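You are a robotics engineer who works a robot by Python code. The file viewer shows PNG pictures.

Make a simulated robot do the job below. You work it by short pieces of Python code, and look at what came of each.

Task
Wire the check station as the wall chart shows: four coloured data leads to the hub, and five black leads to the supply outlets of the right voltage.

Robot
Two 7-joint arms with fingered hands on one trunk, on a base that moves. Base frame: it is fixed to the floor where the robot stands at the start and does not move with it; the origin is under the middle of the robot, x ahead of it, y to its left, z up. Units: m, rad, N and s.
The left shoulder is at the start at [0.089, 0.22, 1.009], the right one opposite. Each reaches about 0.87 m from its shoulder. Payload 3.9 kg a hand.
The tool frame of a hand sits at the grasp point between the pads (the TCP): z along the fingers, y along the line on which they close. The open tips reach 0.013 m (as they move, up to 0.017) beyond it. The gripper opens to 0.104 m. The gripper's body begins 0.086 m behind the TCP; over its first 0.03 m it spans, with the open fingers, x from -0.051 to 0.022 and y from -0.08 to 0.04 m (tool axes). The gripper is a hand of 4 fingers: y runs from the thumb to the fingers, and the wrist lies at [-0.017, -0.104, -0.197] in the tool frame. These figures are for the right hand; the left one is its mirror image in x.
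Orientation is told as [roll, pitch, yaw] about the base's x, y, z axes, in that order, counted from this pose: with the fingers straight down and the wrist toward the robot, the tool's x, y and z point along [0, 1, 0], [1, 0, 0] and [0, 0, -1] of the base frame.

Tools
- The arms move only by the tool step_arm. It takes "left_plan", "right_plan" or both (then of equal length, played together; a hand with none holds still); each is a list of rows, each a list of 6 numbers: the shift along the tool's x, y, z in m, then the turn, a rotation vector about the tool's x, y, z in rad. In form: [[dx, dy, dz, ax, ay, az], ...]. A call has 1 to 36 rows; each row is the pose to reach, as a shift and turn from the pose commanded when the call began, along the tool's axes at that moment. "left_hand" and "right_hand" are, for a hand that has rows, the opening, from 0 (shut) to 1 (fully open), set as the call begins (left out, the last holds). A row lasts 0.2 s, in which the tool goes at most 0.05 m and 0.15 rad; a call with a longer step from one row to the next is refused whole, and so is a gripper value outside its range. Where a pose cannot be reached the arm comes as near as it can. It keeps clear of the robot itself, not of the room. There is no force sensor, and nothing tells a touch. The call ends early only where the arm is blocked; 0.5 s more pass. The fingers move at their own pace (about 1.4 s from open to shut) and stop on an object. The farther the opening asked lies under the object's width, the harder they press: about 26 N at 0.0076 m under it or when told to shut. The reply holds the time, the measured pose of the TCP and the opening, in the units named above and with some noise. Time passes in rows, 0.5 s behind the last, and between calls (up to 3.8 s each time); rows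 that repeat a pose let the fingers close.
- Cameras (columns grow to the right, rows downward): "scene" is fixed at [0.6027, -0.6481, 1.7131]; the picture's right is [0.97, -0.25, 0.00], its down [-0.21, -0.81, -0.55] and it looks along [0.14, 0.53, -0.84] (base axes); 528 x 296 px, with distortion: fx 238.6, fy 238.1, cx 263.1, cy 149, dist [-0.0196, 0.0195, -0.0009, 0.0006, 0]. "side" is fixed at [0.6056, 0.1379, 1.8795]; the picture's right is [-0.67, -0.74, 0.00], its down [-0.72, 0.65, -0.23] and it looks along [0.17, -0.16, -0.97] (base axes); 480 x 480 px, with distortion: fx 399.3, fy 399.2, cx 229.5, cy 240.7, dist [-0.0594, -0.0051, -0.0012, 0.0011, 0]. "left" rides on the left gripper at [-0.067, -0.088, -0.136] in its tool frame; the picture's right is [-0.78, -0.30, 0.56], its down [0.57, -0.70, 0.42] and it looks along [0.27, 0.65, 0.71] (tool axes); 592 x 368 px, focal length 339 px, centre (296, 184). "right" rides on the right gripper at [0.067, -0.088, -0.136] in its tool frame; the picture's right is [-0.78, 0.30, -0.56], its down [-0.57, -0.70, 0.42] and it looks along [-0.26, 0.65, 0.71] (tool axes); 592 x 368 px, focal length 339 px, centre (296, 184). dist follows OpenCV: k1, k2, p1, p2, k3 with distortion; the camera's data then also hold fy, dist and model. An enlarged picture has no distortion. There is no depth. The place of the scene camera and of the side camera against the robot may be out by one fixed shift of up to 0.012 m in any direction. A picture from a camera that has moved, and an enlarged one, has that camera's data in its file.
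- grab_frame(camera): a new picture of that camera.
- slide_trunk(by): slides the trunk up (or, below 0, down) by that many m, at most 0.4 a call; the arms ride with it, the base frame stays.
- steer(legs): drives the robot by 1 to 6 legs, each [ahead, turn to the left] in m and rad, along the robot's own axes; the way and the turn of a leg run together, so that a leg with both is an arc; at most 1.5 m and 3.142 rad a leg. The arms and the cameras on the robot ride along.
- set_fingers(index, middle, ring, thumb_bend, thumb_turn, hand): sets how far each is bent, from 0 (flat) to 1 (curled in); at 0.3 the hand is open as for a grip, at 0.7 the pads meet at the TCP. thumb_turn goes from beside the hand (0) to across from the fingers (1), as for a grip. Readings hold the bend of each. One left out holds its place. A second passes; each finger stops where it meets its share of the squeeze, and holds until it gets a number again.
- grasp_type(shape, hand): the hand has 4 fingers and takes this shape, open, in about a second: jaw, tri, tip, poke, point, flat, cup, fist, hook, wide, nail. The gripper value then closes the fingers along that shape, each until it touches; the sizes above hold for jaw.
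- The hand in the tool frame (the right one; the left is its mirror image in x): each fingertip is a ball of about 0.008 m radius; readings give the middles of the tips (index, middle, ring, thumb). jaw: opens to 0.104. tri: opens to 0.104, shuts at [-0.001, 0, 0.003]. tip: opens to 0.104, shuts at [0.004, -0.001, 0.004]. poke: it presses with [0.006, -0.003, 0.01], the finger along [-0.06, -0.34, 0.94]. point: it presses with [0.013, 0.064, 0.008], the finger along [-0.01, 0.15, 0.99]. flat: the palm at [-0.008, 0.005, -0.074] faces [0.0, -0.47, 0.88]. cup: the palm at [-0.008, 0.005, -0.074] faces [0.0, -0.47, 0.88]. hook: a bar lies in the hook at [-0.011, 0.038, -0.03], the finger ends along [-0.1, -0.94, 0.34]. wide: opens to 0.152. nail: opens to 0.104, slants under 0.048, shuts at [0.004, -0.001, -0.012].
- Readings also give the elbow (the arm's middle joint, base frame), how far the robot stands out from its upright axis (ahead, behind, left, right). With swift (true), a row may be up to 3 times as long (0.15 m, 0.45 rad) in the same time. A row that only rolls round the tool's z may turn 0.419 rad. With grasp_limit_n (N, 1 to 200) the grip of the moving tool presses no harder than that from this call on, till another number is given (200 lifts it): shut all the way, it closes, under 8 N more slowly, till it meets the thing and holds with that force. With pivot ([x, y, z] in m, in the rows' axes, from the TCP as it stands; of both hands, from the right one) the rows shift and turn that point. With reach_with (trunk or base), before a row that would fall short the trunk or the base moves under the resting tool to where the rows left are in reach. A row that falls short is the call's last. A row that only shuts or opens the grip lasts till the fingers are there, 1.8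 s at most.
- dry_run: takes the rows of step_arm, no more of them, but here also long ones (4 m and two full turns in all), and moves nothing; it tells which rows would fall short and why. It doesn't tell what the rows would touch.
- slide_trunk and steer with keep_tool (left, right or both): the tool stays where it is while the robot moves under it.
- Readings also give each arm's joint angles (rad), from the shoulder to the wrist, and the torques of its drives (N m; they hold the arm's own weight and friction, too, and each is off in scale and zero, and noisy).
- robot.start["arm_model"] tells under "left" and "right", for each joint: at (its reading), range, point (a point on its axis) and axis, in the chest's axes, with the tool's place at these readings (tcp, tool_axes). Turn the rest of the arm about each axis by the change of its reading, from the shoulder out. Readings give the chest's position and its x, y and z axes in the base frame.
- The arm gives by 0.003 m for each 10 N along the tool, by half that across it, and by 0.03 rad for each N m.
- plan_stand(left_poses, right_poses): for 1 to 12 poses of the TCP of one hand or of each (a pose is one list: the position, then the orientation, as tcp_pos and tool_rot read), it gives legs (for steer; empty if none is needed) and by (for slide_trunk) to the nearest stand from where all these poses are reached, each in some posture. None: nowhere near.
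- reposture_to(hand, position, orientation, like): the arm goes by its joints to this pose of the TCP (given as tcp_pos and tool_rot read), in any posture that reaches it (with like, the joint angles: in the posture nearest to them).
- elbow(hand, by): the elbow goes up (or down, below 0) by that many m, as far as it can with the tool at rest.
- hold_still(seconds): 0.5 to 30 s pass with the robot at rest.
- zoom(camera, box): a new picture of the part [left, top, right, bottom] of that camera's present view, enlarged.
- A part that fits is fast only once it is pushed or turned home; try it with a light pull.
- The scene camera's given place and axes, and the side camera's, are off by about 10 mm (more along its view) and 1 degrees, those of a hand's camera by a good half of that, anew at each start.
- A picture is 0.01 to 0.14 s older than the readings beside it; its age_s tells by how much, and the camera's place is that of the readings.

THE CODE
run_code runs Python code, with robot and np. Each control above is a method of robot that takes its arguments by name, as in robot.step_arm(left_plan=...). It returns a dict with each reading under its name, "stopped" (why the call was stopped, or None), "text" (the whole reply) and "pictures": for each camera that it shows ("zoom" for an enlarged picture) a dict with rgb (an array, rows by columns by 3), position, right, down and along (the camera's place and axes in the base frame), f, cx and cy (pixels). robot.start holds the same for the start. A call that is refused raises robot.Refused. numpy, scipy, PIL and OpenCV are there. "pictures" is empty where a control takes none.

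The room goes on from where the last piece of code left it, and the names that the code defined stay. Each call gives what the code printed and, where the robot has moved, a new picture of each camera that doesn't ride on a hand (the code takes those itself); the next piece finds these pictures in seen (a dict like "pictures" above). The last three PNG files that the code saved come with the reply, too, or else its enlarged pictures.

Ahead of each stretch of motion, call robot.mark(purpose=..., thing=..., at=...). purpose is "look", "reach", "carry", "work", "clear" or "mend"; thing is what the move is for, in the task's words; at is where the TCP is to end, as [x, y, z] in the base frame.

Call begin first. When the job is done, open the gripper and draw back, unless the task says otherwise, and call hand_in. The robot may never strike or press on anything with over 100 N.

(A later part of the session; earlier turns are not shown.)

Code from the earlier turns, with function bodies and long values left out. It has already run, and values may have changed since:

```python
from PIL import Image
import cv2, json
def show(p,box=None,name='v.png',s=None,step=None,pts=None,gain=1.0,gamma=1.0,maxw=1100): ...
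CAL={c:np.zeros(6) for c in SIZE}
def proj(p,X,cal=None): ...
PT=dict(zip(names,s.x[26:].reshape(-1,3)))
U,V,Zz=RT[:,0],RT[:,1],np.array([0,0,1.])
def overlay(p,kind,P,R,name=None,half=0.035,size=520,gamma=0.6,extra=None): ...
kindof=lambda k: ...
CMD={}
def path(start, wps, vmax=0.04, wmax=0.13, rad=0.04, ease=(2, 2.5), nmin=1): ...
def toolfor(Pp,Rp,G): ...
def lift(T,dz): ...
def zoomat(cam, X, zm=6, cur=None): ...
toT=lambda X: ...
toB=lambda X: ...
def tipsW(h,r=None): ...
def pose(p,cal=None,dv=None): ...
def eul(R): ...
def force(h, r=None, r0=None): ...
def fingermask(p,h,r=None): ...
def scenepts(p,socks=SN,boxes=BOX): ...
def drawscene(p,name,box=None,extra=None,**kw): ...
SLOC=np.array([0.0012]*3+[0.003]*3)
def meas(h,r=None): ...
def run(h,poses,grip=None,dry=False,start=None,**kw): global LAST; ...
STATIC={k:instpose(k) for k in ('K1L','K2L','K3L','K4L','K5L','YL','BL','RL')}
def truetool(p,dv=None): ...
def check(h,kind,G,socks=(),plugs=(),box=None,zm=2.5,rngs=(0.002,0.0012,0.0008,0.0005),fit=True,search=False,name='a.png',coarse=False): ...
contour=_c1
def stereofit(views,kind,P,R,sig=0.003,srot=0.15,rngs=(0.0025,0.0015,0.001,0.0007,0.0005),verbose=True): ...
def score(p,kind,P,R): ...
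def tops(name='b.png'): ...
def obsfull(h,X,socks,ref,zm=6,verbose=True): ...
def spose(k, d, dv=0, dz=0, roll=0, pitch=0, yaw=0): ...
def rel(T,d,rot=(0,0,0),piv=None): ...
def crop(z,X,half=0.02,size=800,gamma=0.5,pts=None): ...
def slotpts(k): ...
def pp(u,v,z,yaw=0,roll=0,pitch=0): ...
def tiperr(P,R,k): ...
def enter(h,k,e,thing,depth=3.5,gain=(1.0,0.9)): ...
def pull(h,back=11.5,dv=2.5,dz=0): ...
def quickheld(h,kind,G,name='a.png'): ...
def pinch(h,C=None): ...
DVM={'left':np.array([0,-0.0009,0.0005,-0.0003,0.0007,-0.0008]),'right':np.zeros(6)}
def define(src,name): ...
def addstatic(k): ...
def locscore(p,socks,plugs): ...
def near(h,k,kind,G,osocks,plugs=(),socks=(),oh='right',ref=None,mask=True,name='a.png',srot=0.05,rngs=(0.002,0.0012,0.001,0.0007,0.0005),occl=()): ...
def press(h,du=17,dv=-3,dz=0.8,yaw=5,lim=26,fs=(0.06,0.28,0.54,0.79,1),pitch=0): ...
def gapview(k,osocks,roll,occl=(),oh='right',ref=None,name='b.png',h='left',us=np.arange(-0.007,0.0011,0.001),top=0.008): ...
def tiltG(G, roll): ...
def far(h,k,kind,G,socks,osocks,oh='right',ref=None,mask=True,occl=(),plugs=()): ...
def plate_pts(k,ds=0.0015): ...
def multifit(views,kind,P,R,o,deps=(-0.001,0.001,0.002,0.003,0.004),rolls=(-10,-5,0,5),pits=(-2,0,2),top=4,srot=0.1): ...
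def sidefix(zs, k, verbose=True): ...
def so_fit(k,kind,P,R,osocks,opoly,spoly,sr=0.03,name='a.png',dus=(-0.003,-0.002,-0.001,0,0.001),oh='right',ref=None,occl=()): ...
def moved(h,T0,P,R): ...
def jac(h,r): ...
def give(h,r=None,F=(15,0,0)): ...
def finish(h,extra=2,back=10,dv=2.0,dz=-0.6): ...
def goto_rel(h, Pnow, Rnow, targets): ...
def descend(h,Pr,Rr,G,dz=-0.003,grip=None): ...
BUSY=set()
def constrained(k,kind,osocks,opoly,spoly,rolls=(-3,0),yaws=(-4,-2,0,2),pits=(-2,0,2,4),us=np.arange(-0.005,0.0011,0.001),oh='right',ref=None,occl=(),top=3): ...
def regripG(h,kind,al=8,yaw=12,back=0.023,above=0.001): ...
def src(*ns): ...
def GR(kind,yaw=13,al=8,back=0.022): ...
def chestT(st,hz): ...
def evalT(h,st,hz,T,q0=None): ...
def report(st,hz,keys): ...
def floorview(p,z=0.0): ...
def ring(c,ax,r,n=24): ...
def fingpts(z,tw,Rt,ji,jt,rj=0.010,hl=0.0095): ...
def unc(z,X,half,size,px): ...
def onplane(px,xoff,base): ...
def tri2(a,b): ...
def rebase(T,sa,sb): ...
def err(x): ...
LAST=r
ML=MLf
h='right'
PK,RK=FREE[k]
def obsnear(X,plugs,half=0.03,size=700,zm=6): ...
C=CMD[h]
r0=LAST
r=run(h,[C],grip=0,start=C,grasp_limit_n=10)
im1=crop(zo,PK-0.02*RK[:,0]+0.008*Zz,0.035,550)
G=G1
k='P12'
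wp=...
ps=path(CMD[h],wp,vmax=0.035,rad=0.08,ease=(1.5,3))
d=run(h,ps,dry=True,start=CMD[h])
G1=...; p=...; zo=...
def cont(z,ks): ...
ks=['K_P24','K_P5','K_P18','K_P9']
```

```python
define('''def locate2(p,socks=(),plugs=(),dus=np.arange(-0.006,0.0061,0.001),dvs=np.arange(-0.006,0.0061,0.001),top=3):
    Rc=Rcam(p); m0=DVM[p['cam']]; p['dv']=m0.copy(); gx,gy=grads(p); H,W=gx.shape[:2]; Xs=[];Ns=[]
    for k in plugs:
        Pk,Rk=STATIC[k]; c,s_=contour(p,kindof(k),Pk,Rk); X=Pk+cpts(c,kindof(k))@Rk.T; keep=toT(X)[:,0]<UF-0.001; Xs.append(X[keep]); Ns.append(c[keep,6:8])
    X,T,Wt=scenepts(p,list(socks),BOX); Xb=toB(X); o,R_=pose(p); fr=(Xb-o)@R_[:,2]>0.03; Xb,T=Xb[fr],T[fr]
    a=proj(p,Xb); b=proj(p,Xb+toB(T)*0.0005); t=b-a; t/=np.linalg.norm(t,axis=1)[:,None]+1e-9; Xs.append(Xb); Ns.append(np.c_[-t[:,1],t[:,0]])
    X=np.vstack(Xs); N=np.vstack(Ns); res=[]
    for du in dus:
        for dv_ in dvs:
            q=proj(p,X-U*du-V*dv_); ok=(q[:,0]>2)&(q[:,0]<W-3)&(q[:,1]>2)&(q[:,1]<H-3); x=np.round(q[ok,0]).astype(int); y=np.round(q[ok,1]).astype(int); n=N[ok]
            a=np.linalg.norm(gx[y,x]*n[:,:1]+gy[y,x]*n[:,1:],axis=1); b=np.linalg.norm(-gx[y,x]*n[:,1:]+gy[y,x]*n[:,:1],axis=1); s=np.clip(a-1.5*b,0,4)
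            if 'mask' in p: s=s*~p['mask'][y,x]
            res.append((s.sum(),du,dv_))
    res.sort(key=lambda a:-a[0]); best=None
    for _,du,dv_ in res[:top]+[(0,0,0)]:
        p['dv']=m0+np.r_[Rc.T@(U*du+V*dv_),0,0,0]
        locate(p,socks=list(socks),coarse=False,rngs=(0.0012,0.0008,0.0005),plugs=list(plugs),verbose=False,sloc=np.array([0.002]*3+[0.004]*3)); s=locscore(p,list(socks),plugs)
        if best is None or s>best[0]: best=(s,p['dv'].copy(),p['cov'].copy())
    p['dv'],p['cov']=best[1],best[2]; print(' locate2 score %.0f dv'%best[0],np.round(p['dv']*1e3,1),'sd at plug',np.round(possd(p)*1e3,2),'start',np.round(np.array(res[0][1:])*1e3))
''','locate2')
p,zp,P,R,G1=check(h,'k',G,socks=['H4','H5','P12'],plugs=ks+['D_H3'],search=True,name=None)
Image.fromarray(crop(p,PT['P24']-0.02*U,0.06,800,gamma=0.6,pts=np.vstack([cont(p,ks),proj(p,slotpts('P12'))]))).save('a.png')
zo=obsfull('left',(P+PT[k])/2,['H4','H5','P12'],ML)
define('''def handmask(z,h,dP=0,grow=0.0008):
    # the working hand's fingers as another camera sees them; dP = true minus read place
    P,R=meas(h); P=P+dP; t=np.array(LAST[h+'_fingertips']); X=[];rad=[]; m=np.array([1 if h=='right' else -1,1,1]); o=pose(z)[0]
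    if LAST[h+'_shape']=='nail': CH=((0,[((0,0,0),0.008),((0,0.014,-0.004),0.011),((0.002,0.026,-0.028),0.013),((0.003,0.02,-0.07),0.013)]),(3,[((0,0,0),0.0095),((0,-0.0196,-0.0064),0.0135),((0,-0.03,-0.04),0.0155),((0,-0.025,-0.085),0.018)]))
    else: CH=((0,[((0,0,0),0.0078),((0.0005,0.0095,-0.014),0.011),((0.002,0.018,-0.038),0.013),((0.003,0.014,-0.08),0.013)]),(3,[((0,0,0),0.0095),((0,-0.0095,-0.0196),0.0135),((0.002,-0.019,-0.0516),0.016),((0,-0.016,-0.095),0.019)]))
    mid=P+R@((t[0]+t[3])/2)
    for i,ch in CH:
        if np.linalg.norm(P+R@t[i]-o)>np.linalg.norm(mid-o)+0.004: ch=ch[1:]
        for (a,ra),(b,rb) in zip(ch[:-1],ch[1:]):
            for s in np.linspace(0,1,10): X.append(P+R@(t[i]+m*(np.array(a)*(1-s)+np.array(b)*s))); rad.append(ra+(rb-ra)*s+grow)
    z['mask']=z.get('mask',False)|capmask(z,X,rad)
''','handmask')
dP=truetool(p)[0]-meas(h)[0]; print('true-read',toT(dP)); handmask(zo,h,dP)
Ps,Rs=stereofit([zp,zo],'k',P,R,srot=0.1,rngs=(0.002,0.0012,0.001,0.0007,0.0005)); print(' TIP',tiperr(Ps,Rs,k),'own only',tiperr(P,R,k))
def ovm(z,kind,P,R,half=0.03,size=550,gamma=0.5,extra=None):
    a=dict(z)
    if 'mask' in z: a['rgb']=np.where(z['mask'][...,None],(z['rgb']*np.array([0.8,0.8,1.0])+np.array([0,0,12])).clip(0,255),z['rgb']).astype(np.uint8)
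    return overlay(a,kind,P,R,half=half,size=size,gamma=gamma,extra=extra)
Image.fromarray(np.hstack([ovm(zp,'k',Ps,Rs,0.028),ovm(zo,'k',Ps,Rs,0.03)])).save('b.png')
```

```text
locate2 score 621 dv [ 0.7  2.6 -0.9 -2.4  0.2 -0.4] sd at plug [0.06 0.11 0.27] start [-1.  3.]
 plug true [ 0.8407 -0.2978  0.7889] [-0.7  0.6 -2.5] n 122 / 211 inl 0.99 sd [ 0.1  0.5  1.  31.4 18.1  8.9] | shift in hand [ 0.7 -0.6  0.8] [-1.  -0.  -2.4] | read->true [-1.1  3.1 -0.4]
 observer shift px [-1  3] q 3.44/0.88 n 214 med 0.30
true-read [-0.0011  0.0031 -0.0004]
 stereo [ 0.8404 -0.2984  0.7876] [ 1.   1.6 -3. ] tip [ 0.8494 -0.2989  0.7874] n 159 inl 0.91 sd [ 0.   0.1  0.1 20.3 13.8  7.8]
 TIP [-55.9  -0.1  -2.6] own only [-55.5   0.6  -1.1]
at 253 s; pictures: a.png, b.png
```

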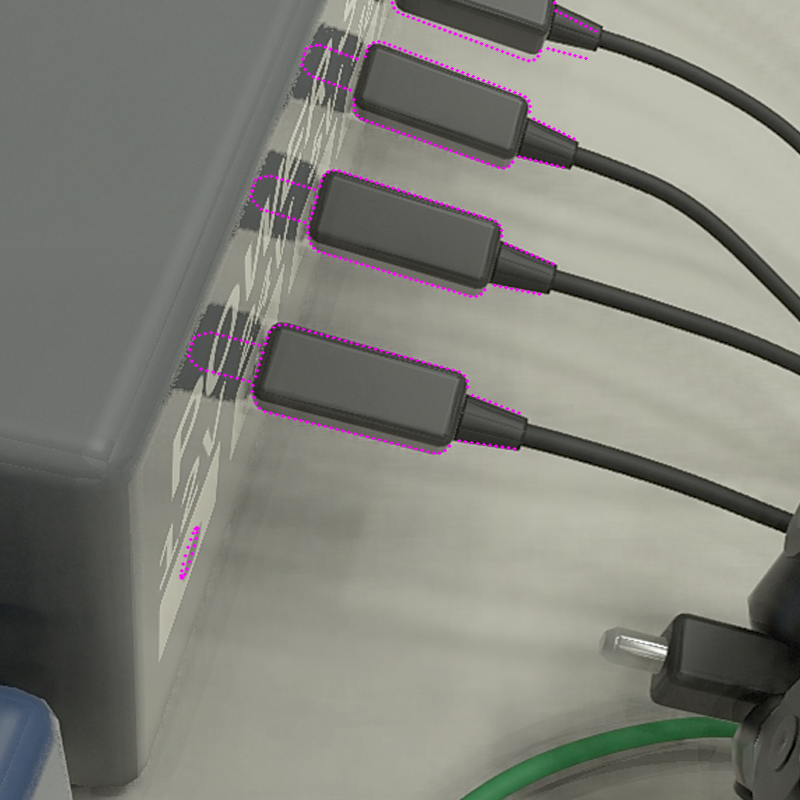

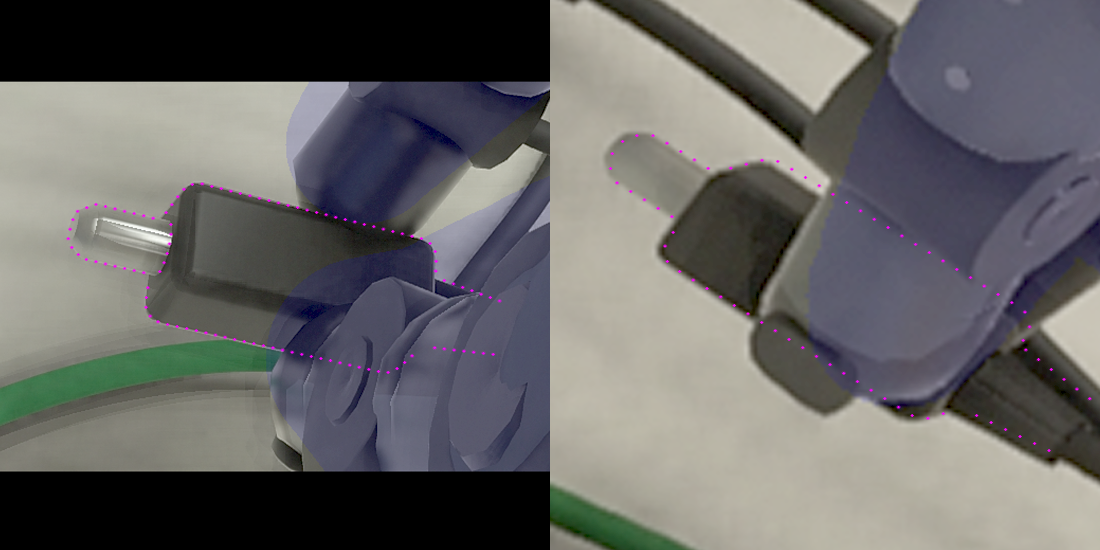

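```python
_fm2=fingermask
define('''def fingermask(p,h,r=None):
    q=dict(p); q['dv']=np.zeros(6); _fm2(q,h,r); p['mask']=q['mask']
''','fingermask')
_hm=handmask
define('''def handmask(z,h,dP=0,grow=0.002): _hm(z,h,dP+meas(h)[1]@np.array([0.0015,0,0.001]),grow)
''','handmask')
define('''def both(h,k,kind,P,R,socks,plugs,osocks,occl=(),srot=0.05,name='a.png',own=True,sig=0.002,co=True):
    # P,R: expected true pose of the held plug.  Own camera + observer.
    p=mosaic(h,[0,0,397,368] if h=='right' else [195,0,592,368],zm=2.5); fingermask(p,h); locate2(p,socks,plugs)
    t,Rc=camcorr(p); zp=zoomat(h,Rc.T@(P-0.008*R[:,0]-t),zm=5); zp['dv']=p['dv']; fingermask(zp,h); boxmask(zp)
    zo=obsfull('left',(P+PT[k])/2,osocks,ML,verbose=False); handmask(zo,h,truetool(p)[0]-meas(h)[0]); plugmask(zo,occl)
    vs=[zp,zo] if own else [zo]
    if co:
        g=np.arange(-0.002,0.0021,0.001); c=max((sum(score(z,kind,P+U*a+V*b+Zz*e,R) for z in vs),a,b,e) for a in g for b in g for e in g); P1=P+U*c[1]+V*c[2]+Zz*c[3]
    else: P1=P
    Ps,Rs=stereofit(vs,kind,P1,R,srot=srot,sig=sig,rngs=(0.0015,0.001,0.0007,0.0005)); print(' TIP',tiperr(Ps,Rs,k),' expected',tiperr(P,R,k))
    if name: Image.fromarray(np.hstack([ovm(zp,kind,Ps,Rs,0.028),ovm(zo,kind,Ps,Rs,0.03,extra=slotpts(k))])).save(name)
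    return p,zp,zo,Ps,Rs
''','both')
tg=spose(k,0.013,dz=-0.0006); T1=goto_rel(h,Ps,Rs,[spose(k,0.028,dz=-0.0006),tg])
# the move is taken from the measured pose, so re-base it on the commanded one
ps=path(meas(h),T1,vmax=0.018,ease=(1.5,2.5)); print(len(ps))
run(h,ps)
p,zp,zo,Ps,Rs=both(h,k,'k',*tg,[],ks+['D_H3'],['H4','H5','P12'],occl=['H3'])
```

```text
5
[right] rows 5 stopped None t 254.1 err(uvz) mm [ 0.   1.4 -2.2] rot mrad [ 0. -2. -2.] w 0.0063 q [ 0.19  0.44  0.41  1.23 -0.34 -1.61  1.89]
 locate2 score 333 dv [ 0.6  2.5 -1.7 -0.1  1.6 -3.1] sd at plug [0.21 0.44 0.69] start [-1.  3.]
 stereo [ 0.8925 -0.2966  0.789 ] [ 0.9 -1.9  1.8] tip [ 0.9014 -0.2963  0.7893] n 174 inl 0.97 sd [ 0.   0.1  0.1 17.2  5.1  5.3]
 TIP [-3.8  2.5 -0.7]  expected [-4.  -0.  -0.6]
at 254 s; pictures: scene, side, a.png
```

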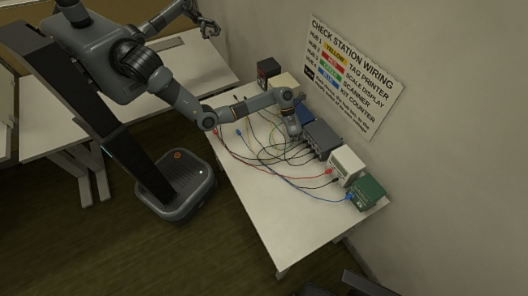

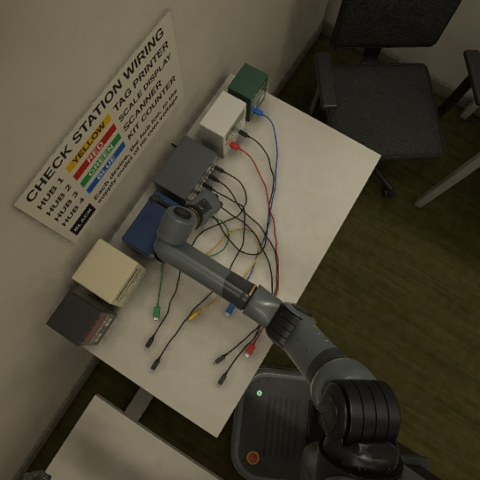

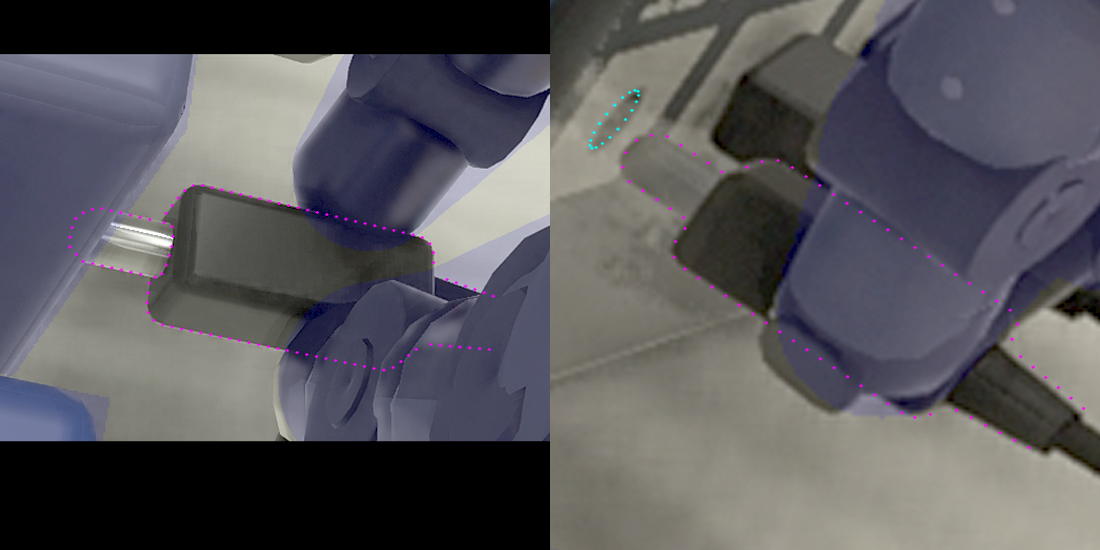

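```python
X,T,W=scenepts(p,[])
pts=np.vstack([cont(p,ks+['D_H3']),proj(p,toB(X))]); pts=pts[np.abs(pts).max(1)<5000]
I=((p['rgb']/255.)**0.6*255).astype(np.uint8).copy()
for q in pts: cv2.circle(I,(int(q[0]*16),int(q[1]*16)),16,(255,0,255),-1,cv2.LINE_AA,4)
Image.fromarray(I).save('b.png'); print(toT(truetool(p)[0]-meas(h)[0]), toT(pose(p)[0]))
zs=zoomat('side',Ps); zc=zoomat('scene',Ps); Image.fromarray(np.hstack([overlay(z,'k',Ps,Rs,half=0.05,size=500,gamma=0.6) for z in (zs,zc)])).save('c.png')
```

```text
[-0.001   0.003   0.0004] [ 0.9315 -0.2188  0.9483]
at 254 s; pictures: b.png, c.png
```

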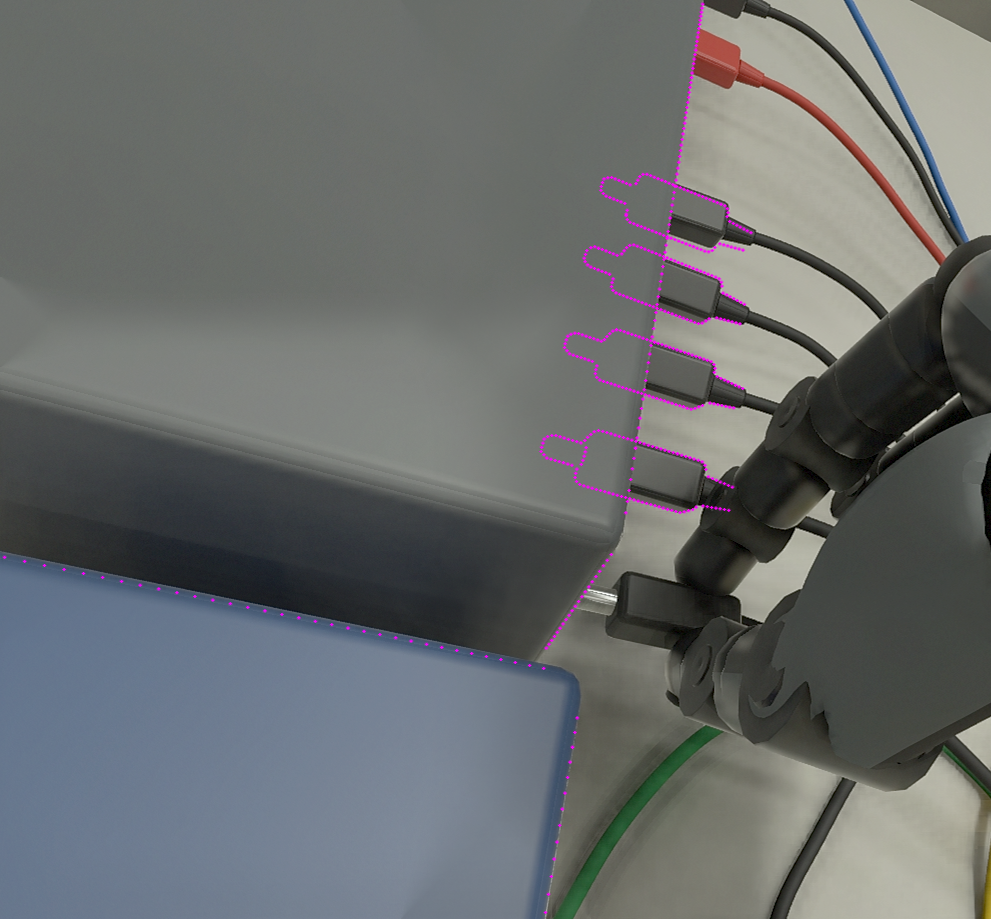

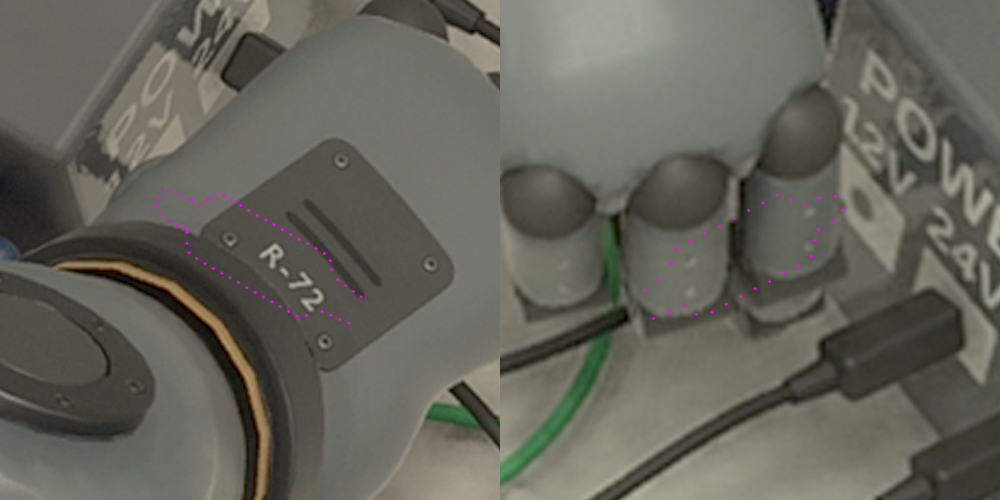

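```python
DVM['right']=np.array([0.65,2.55,-1.3,-1.2,0.9,-1.5])*1e-3
r0=LAST; T0=meas(h); e=tiperr(Ps,Rs,k)
r=enter(h,k,e,'black lead of the scale display into the 12V outlet',depth=3.5); print(' F',force(h,r,r0))
Pe,Re=moved(h,T0,Ps,Rs); Pe=Pe-0.001*U
p,zp,zo,Ps2,Rs2=both(h,k,'k',Pe,Re,[],ks+['D_H3'],['H4','H5'],occl=['H3'])
```

```text
[right] rows 4 stopped None t 255.4 err(uvz) mm [-2.5 -0.  -0.5] rot mrad [-1. -2. -1.] w 0.0071 q [ 0.21  0.45  0.41  1.19 -0.33 -1.6   1.89]
 F [3.7 1.4 0.8]
 locate2 score 298 dv [-1.1  2.9 -1.4 -0.   2.3 -1.5] sd at plug [0.11 0.21 0.35] start [1. 1.]
 stereo [ 0.8974 -0.2995  0.79  ] [ 1.7 -1.2  4.4] tip [ 0.9063 -0.2988  0.7902] n 109 inl 0.93 sd [ 0.1  0.1  0.1 22.1  6.2  9.7]
 TIP [1.1 0.  0.2]  expected [-0.  -1.4  1.7]
at 255 s; pictures: scene, side, a.png
```

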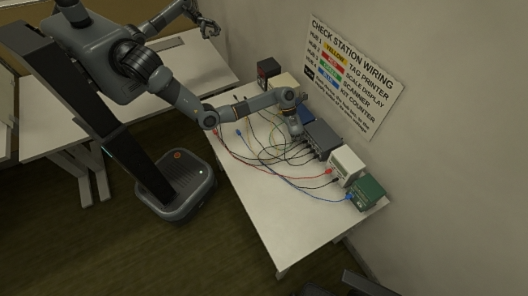

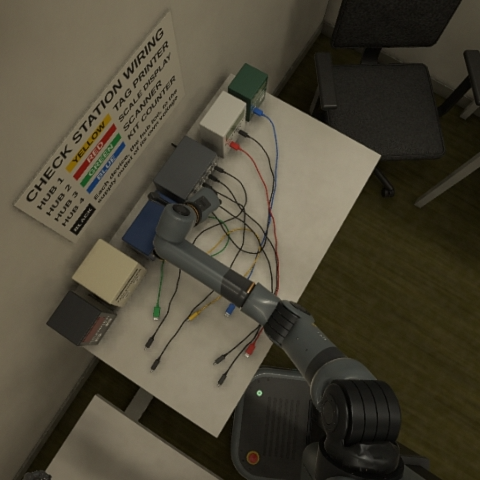

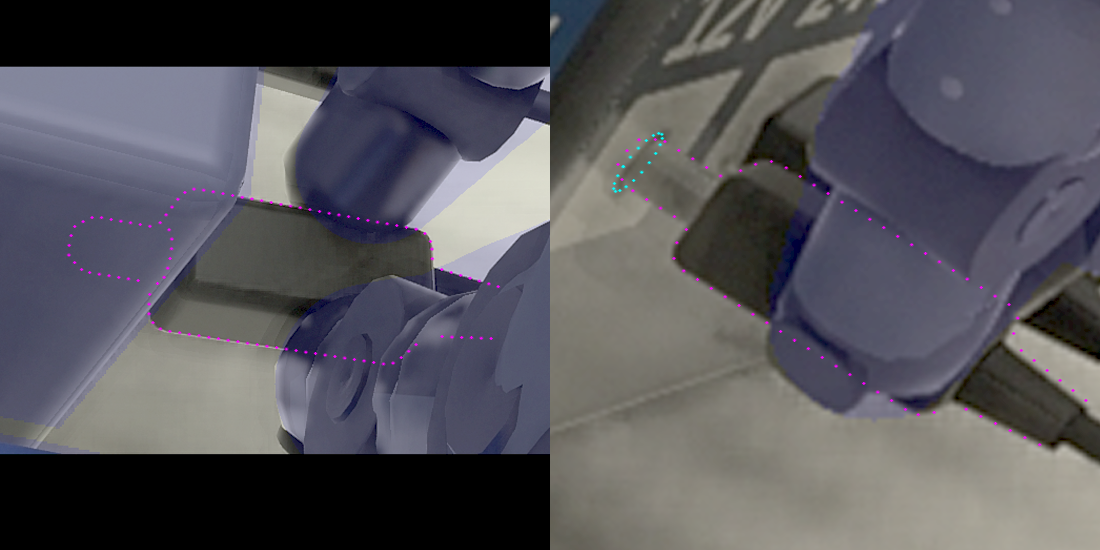

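```python
define('''def press2(h,du=17,dv0=0,dv=2.6,dz0=0,dz=0,yaw=-4,lim=26,fs=(0.06,0.28,0.54,0.79,1)):
    C0=CMD[h]; piv=pinch(h)
    r=run(h,[rel(C0,[du*f,dv0*min(1,0.45+2*f)+dv*max(0,(f-0.1)/0.9),dz0*min(1,0.45+2*f)+dz*f],(0,0,yaw*min(1,f/0.8)),piv) for f in fs],start=C0,grip=0,grasp_limit_n=lim); print(' F',force(h,r,r0),'tips',toT(tipsW(h)[[0,3]]),LAST[h+'_fingertips'][0],LAST[h+'_fingertips'][3]); return r
''','press2')
define('''def inview(h,k,kind,osocks,plugs=(),occl=(),rolls=(0,),yaws=(-6,-3,0,3,6),pits=(-4,0,4),us=np.arange(-0.007,0.0011,0.001),own=True,name='a.png',extra=(),top=4):
    # plug whose tip is in the socket: depth and skew
    P,R=spose(k,0.002,roll=np.mean(rolls)); vs=[]; dP=0
    if own:
        p=mosaic(h,[0,0,397,368],zm=2.5); fingermask(p,h); locate2(p,[],plugs); t,Rc=camcorr(p); zp=zoomat(h,Rc.T@(P-0.015*U-t),zm=5); zp['dv']=p['dv']; fingermask(zp,h); boxmask(zp); vs.append(zp); dP=truetool(p)[0]-meas(h)[0]
    zo=obsfull('left',PT[k]-0.012*U,osocks,ML,verbose=False); handmask(zo,h,dP); plugmask(zo,occl); vs.append(zo)
    for c in extra: z=zoomat(c,P); handmask(z,h,dP); vs.append(z)
    Pn,Rn=widefit(vs,kind,k,rolls,yaws,pits,us,top=top)
    Image.fromarray(np.hstack([ovm(z,kind,Pn,Rn,0.03,size=550 if len(vs)<3 else 420,extra=slotpts(k)) for z in vs])).save(name); return vs,Pn,Rn
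''','inview')
r=press2(h,du=16,dv0=1.8,dv=2.6,dz0=0.3,yaw=-4)
vs,Pn,Rn=inview(h,k,'k',['H4','H5'],ks+['D_H3'],occl=['H3'])
```

```text
[right] rows 5 stopped None t 256.9 err(uvz) mm [-8.4 -3.4  0.9] rot mrad [  0.   6. -11.] w 0.0041 q [ 0.3   0.47  0.4   1.08 -0.34 -1.63  1.95]
 F [19.5 10.5  0.9] tips [[ 0.8871 -0.3147  0.7953]
 [ 0.8784 -0.2944  0.798 ]] [0.0083, 0.0103, 0.0047] [-0.0064, -0.0057, -0.0004]
 locate2 score 190 dv [ 0.2  3.1 -1.8  0.9  4.  -1.8] sd at plug [0.09 0.15 0.24] start [0. 0.]
  cand [-6.  -0.4  0.1] [0.8 0.3 3.1] 36 0.89 score 1.05
  cand [-6.1 -1.1 -0.3] [ 4.6 -2.7 12.6] 50 0.96 score 1.45
  cand [-4.9 -0.4  0.4] [ 0.4 -0.2  2.8] 36 0.89 score 1.04
  cand [-6.1  1.2  0.6] [ 1.2  4.7 -9.5] 30 0.93 score 1.01
at 257 s; pictures: scene, side, a.png
```

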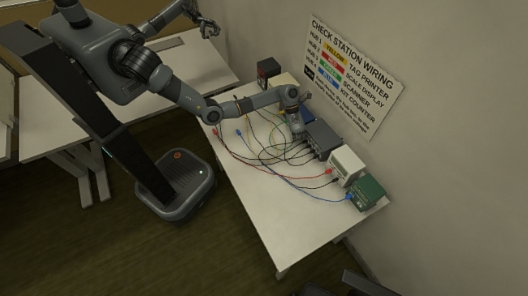

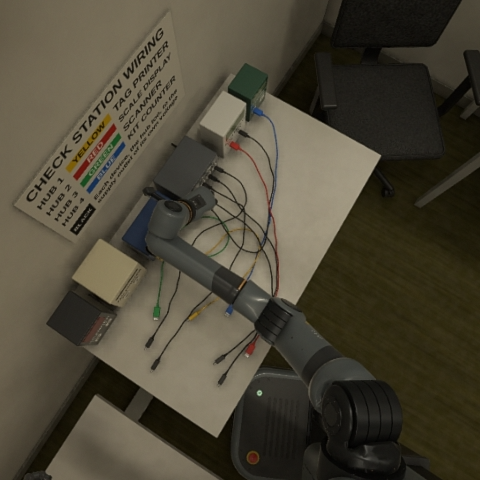

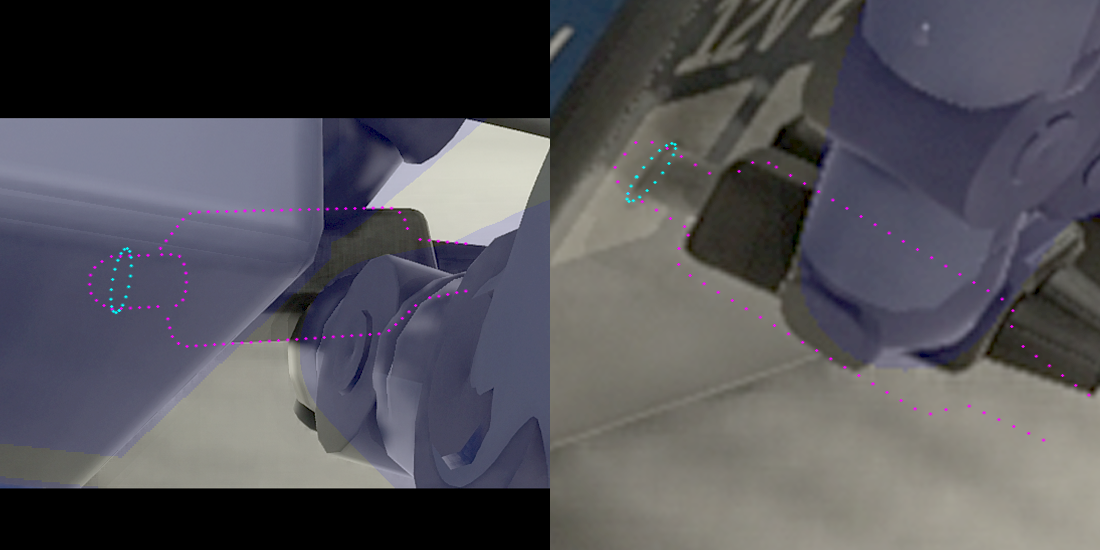

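```python
zp,zo=vs
best=[]
for du in np.arange(-0.009,-0.003,0.001):
  for ya in(4,8,12,16):
    for pi in(0,4,8,12):
      for ro in(-10,0,10):
        Pi,Ri=spose(k,-du,roll=ro,pitch=pi,yaw=ya); best.append((sum(score(z,'k',Pi,Ri) for z in vs),du,ya,pi,ro,Pi,Ri))
best.sort(key=lambda a:-a[0])
for b in best[:5]: print(np.round(b[:5],3))
Pn,Rn=stereofit(vs,'k',best[0][5],best[0][6],srot=0.1,sig=0.002,rngs=(0.0015,0.001,0.0007,0.0005)); print(tiperr(Pn,Rn,k))
Image.fromarray(np.hstack([ovm(z,'k',Pn,Rn,0.03,extra=slotpts(k)) for z in vs])).save('a.png')
Image.fromarray(crop(zo,PT[k]-0.02*U,0.035,900,gamma=0.45)).save('b.png')
zc=zoomat('scene',Pn); Image.fromarray(crop(zc,PT[k]-0.02*U,0.05,700,gamma=0.5)).save('c.png')
tw=tipsW(h)+truetool(p)[0]-meas(h)[0]; print('tips in plug frame',np.round((tw[[0,3]]-Pn)@Rn*1e3,1))
```

```text
[ 2.452 -0.006  4.     8.     0.   ]
[ 2.302 -0.006  4.     8.    10.   ]
[ 2.274 -0.006 12.     4.     0.   ]
[ 2.251 -0.006 16.     4.    10.   ]
[ 2.246 -0.007  4.     8.     0.   ]
 stereo [ 0.8993 -0.2998  0.791 ] [4.1 6.2 7.6] tip [ 0.9082 -0.2986  0.79  ] n 96 inl 0.99 sd [ 0.1  0.2  0.1 27.1  6.2  8.1]
[2.9 0.2 0.1]
tips in plug frame [[-23.8 -10.    0.1]
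 [-30.   11.5   0.7]]
at 257 s; pictures: a.png, b.png, c.png
```

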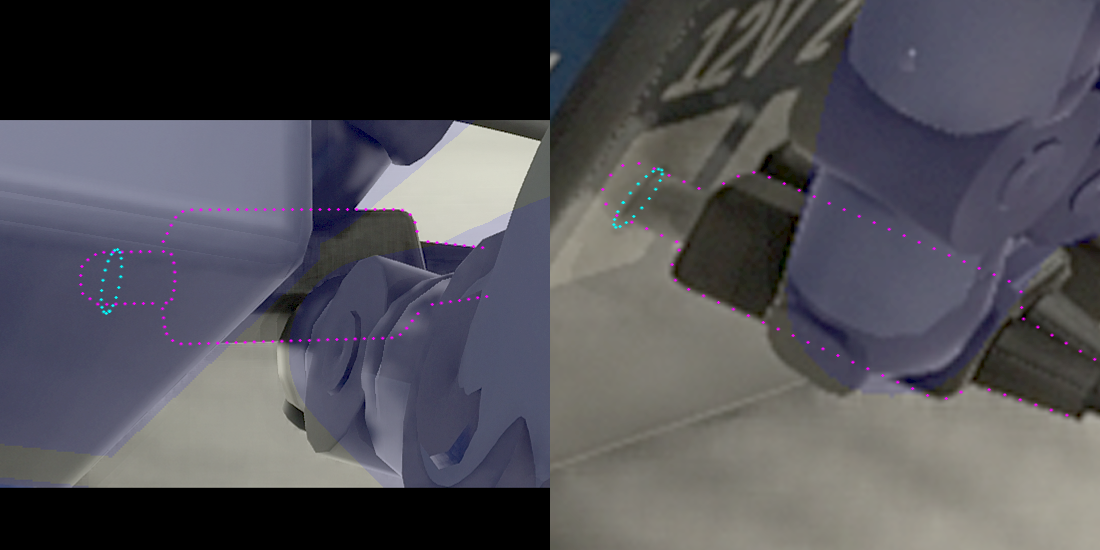

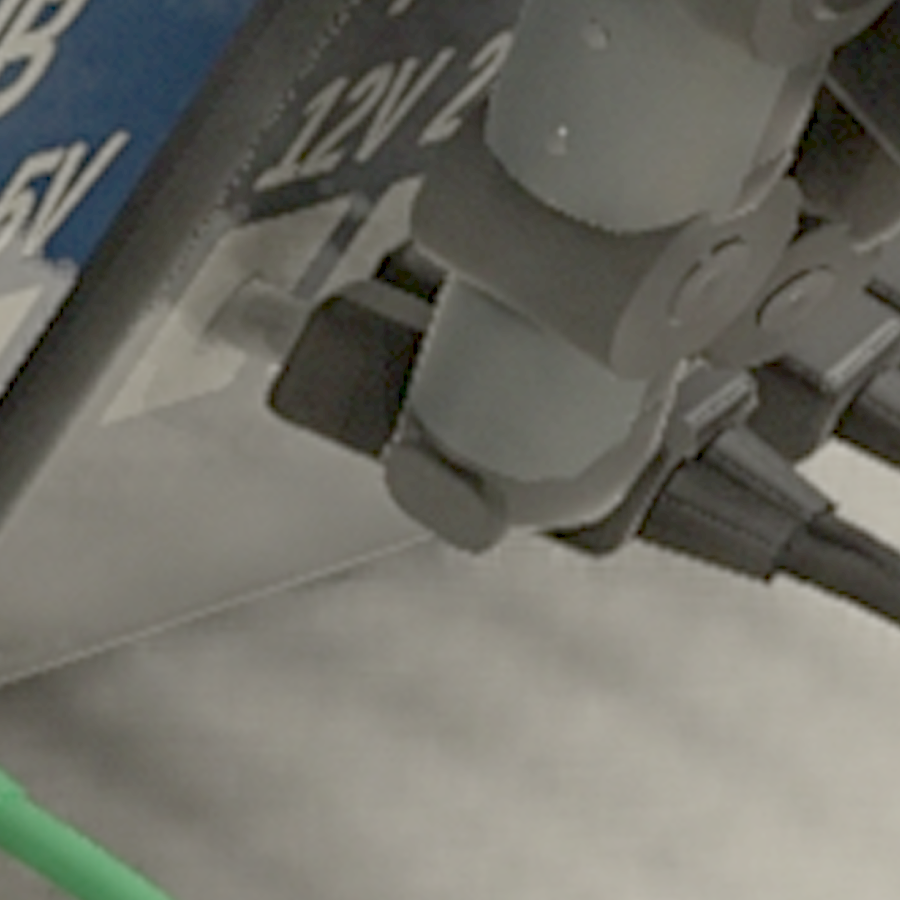

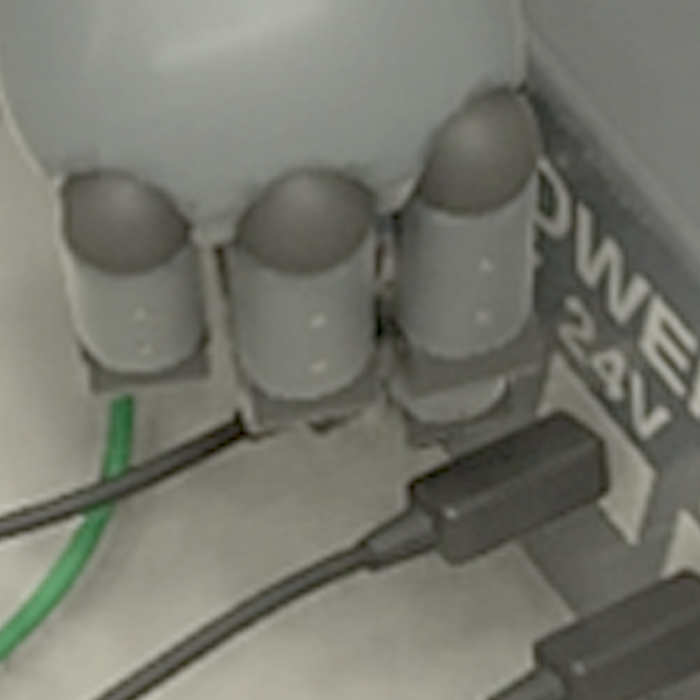

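```python
C0=CMD[h]; piv=pinch(h)
robot.mark(purpose='mend',thing='black lead of the scale display into the 12V outlet',at=[float(x) for x in rel(C0,[-2,1,-3])[0]])
r=run(h,[rel(C0,[-1.5,0.5,-1.5],(0,0,-2.5),piv),rel(C0,[-2.5,1.0,-2.8],(0,0,-5),piv)],start=C0); print(' F',force(h,r,r0),toT(tipsW(h)[[0,3]]),LAST[h+'_fingertips'][0],LAST[h+'_fingertips'][3])
vs,Pn,Rn=inview(h,k,'k',['H4','H5'],ks+['D_H3'],occl=['H3'],yaws=(-4,0,4,8),pits=(-4,0,4,8))
```

```text
[right] rows 2 stopped None t 257.7 err(uvz) mm [-4.9 -0.1  1.9] rot mrad [-5.  5. -8.] w 0.0043 q [ 0.34  0.48  0.41  1.02 -0.36 -1.65  2.03]
 F [10.9  8.7  1.5] [[ 0.8867 -0.3112  0.7934]
 [ 0.8831 -0.2901  0.7954]] [0.0079, 0.0109, 0.0048] [-0.0039, -0.0066, 0.0008]
 locate2 score 187 dv [-0.4  2.9 -1.2  1.2  1.4 -2.4] sd at plug [0.12 0.17 0.27] start [1. 0.]
  cand [-2.  -0.   0.2] [ 3.5 -0.  -1. ] 64 0.97 score 2.35
  cand [-2.1  0.   0.2] [ 3.6 -0.2 -0.9] 65 0.97 score 2.33
  cand [-2.  -0.   0.3] [ 2.3 -0.2 -1. ] 56 0.98 score 2.23
  cand [-1.4 -0.9 -0.1] [ 3.3 -3.2  6.5] 36 1.0 score 1.87
at 258 s; pictures: scene, side, a.png
```

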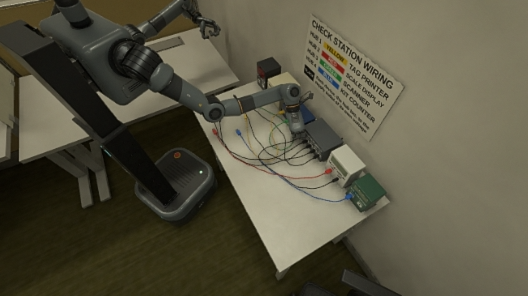

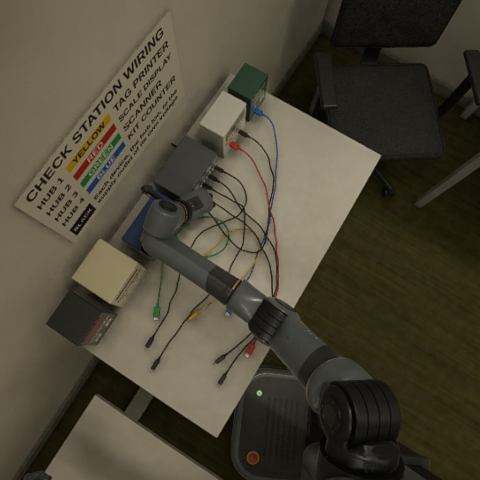

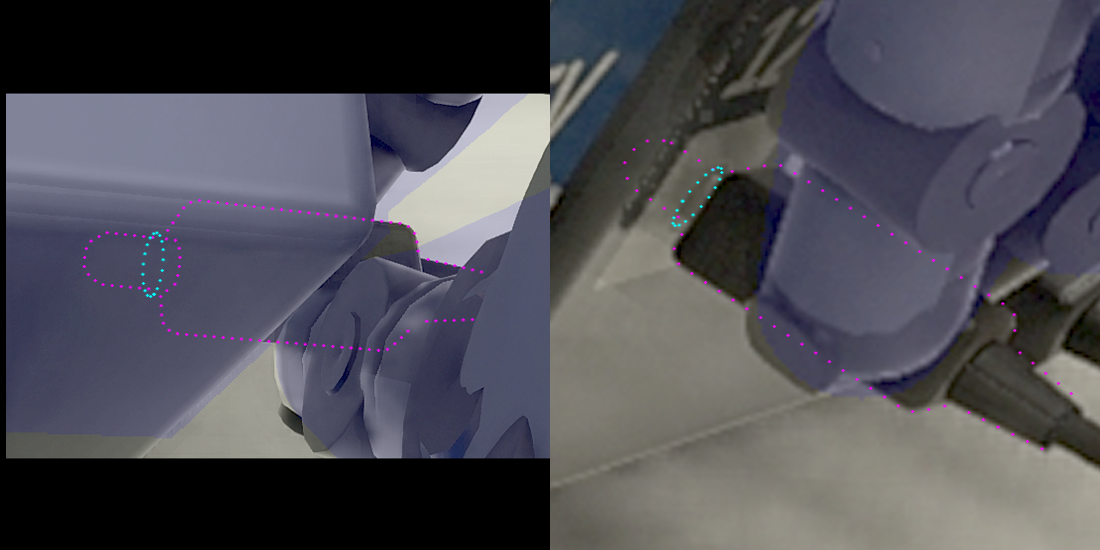

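```python
define('''def chain(h,T=None,tips=None,shape=None):
    P,R=T or meas(h); t=np.array(tips if tips is not None else LAST[h+'_fingertips']); m=np.array([1 if h=='right' else -1,1,1]); X=[];rad=[];nm=[]
    if (shape or LAST[h+'_shape'])=='nail': CH=((0,[((0,0,0),0.0075),((0,0.014,-0.004),0.009),((0.002,0.026,-0.028),0.010),((0.003,0.02,-0.07),0.011)]),(3,[((0,0,0),0.009),((0,-0.0196,-0.0064),0.0105),((0,-0.03,-0.04),0.012),((0,-0.025,-0.085),0.014)]))
    else: CH=((0,[((0,0,0),0.0075),((0.0005,0.0095,-0.014),0.009),((0.002,0.018,-0.038),0.010),((0.003,0.014,-0.08),0.011)]),(3,[((0,0,0),0.009),((0,-0.0095,-0.0196),0.0105),((0.002,-0.019,-0.0516),0.012),((0,-0.016,-0.095),0.014)]))
    for i,ch in CH:
        for j,((a,ra),(b,rb)) in enumerate(zip(ch[:-1],ch[1:])):
            for s in np.linspace(0,1,8): X.append(P+R@(t[i]+m*(np.array(a)*(1-s)+np.array(b)*s))); rad.append(ra+(rb-ra)*s); nm.append('%s%.1f'%('it'[i>0],j+s))
    X.append(P+R@CT[h][0]); rad.append(0.018); nm.append('cam')
    return np.array(X),np.array(rad),nm
''','chain')
define('''def room(h,T=None,dP=0,tips=None,shape=None,plugs=()):
    X,rad,nm=chain(h,T,tips,shape); X=X+dP; Xt=toT(X); out=[]
    for k_,b in BOX.items():
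        lo,hi=boxlim(b); lo=lo+0.003; hi=hi-0.003; d=np.linalg.norm(np.maximum(0,np.maximum(lo-Xt,Xt-hi)),axis=1)-0.003-rad; i=d.argmin()
        if d[i]<0.03: out.append('%s %s %.1f'%(k_,nm[i],d[i]*1e3))
    for k_ in plugs:
        P,R=SEAT[k_]; D=DIM[skind(k_)]; q=(X-P)@R; lo=np.array([-D[0],-D[1]/2,-D[2]/2])+0.002; hi=np.array([0,D[1]/2,D[2]/2])-0.002; d=np.linalg.norm(np.maximum(0,np.maximum(lo-q,q-hi)),axis=1)-0.002-rad
        for f_ in 'it':
            ii=[j for j,n_ in enumerate(nm) if n_[0]==f_]; i=ii[d[ii].argmin()]
            if d[i]<0.02: out.append('%s %s %.1f'%(k_,nm[i],d[i]*1e3))
    return out
''','room')
dP=toB([-0.001,0.003,0.0]); print(room(h,dP=dP,plugs=['P24']))
print(room(h,rel(meas(h),[4,0,0]),dP=dP,plugs=['P24']))
tw=tipsW(h)+dP; print('tips in plug frame',np.round((tw[[0,3]]-Pn)@Rn*1e3,1))
```

```text
['H t1.7 12.6', 'P t1.3 12.2', 'P24 i0.4 5.3']
['H t1.7 9.1', 'P t1.1 8.3', 'P24 i0.4 5.3']
tips in plug frame [[-17.4  -9.4   3.8]
 [-21.4  11.7   4.6]]
at 258 s; pictures: none, as the robot has not moved
```

```python
C0=CMD[h]; piv=pinch(h)
robot.mark(purpose='work',thing='black lead of the scale display into the 12V outlet',at=[float(x) for x in rel(C0,[2,0,0])[0]])
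r=run(h,[rel(C0,[6.5*f,0.8*f,-0.8*f],(0,0,-1*f),piv) for f in(0.3,0.7,1)],start=C0); print(' F',force(h,r,r0),toT(tipsW(h)[[0,3]]),LAST[h+'_fingertips'][0],LAST[h+'_fingertips'][3])
vs,Pn,Rn=inview(h,k,'k',['H4','H5'],ks+['D_H3'],occl=['H3'],yaws=(-4,0,4),pits=(-3,0,3),us=np.arange(-0.003,0.0011,0.001),rolls=(0,5),top=3)
```

```text
[right] rows 3 stopped None t 258.5 err(uvz) mm [-8.8 -1.8  2.6] rot mrad [-5.  3. -5.] w 0.0042 q [ 0.36  0.48  0.4   0.97 -0.36 -1.65  2.05]
 F [20.1  6.7  0.4] [[ 0.8891 -0.3121  0.7933]
 [ 0.8871 -0.2904  0.7946]] [0.0079, 0.0109, 0.0048] [-0.0031, -0.0077, 0.0016]
 locate2 score 173 dv [-0.5  3.6 -1.6  1.4  2.4 -0.8] sd at plug [0.12 0.16 0.25] start [1. 1.]
  cand [-0.6  0.6  0.3] [ 5.1  1.5 -5.1] 42 1.0 score 1.75
  cand [-0.4  0.4  0.2] [ 5.9  1.  -3.5] 42 1.0 score 1.81
  cand [-0.2  0.1  0.1] [ 6.5  0.3 -1.5] 40 1.0 score 1.81
at 259 s; pictures: scene, side, a.png
```

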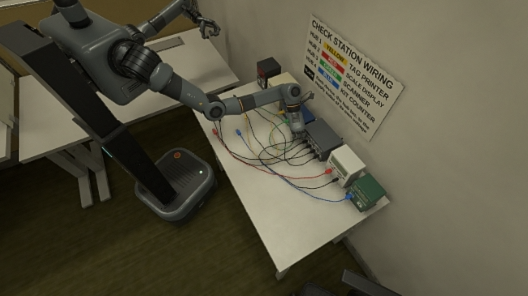

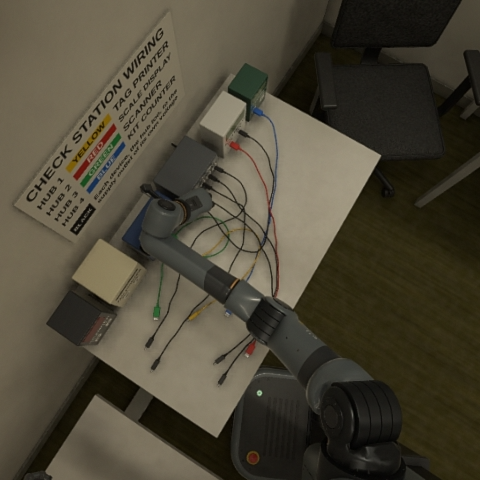

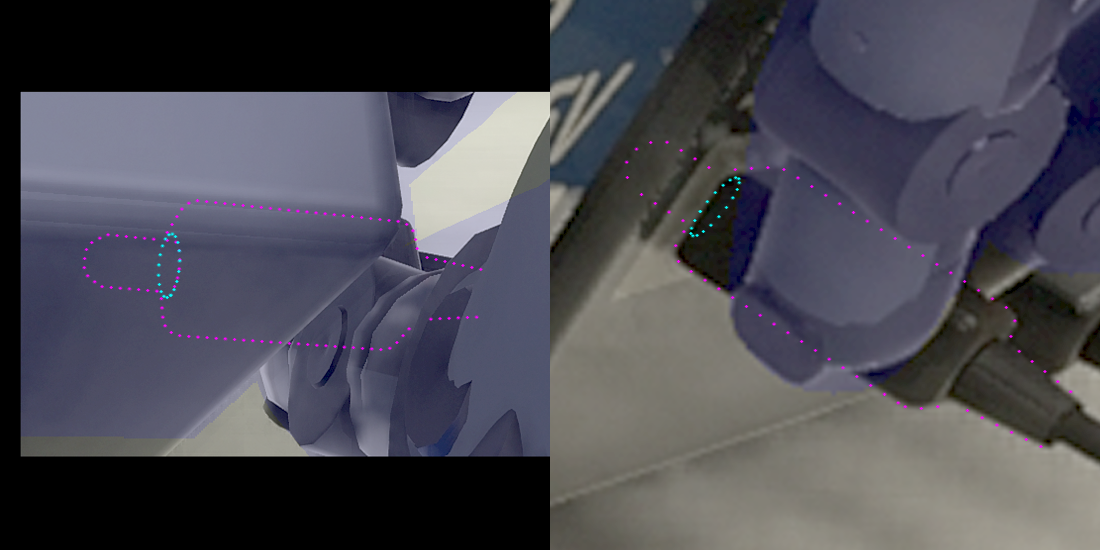

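```python
r=pull(h,back=12.5,dv=-3.8,dz=1.8); print(toT(tipsW(h)[[0,3]]),LAST[h+'_fingertips'][0],LAST[h+'_fingertips'][3])
vs,Pn,Rn=inview(h,k,'k',['H4','H5'],ks+['D_H3'],occl=['H3'],yaws=(-4,0,4),pits=(-3,0,3),us=np.arange(-0.003,0.0011,0.001),rolls=(0,5),top=3)
tops('b.png')
```

```text
[right] rows 3 stopped None t 259.7 err(uvz) mm [ 0.6  2.  -0.2] rot mrad [ 2. -5.  4.] w 0.0040 q [ 0.32  0.47  0.42  1.04 -0.36 -1.66  2.03]
 F [-1.9  0.3  2.7]
[[ 0.887  -0.3101  0.793 ]
 [ 0.8877 -0.29    0.794 ]] [0.008, 0.0088, 0.0041] [0.0001, -0.0096, 0.0019]
 locate2 score 194 dv [ 0.9  2.9 -2.3  0.   2.4 -1.6] sd at plug [0.15 0.19 0.32] start [-1.  0.]
  cand [-0.7  0.5  0.1] [ 7.2  0.5 -4.2] 47 0.96 score 1.87
  cand [-0.  -0.4 -0.2] [ 7.4 -1.9  3.1] 47 0.91 score 1.72
  cand [-0.6  0.4  0.2] [ 5.5  0.4 -4.4] 48 0.98 score 1.77
at 260 s; pictures: scene, side, a.png, b.png
```

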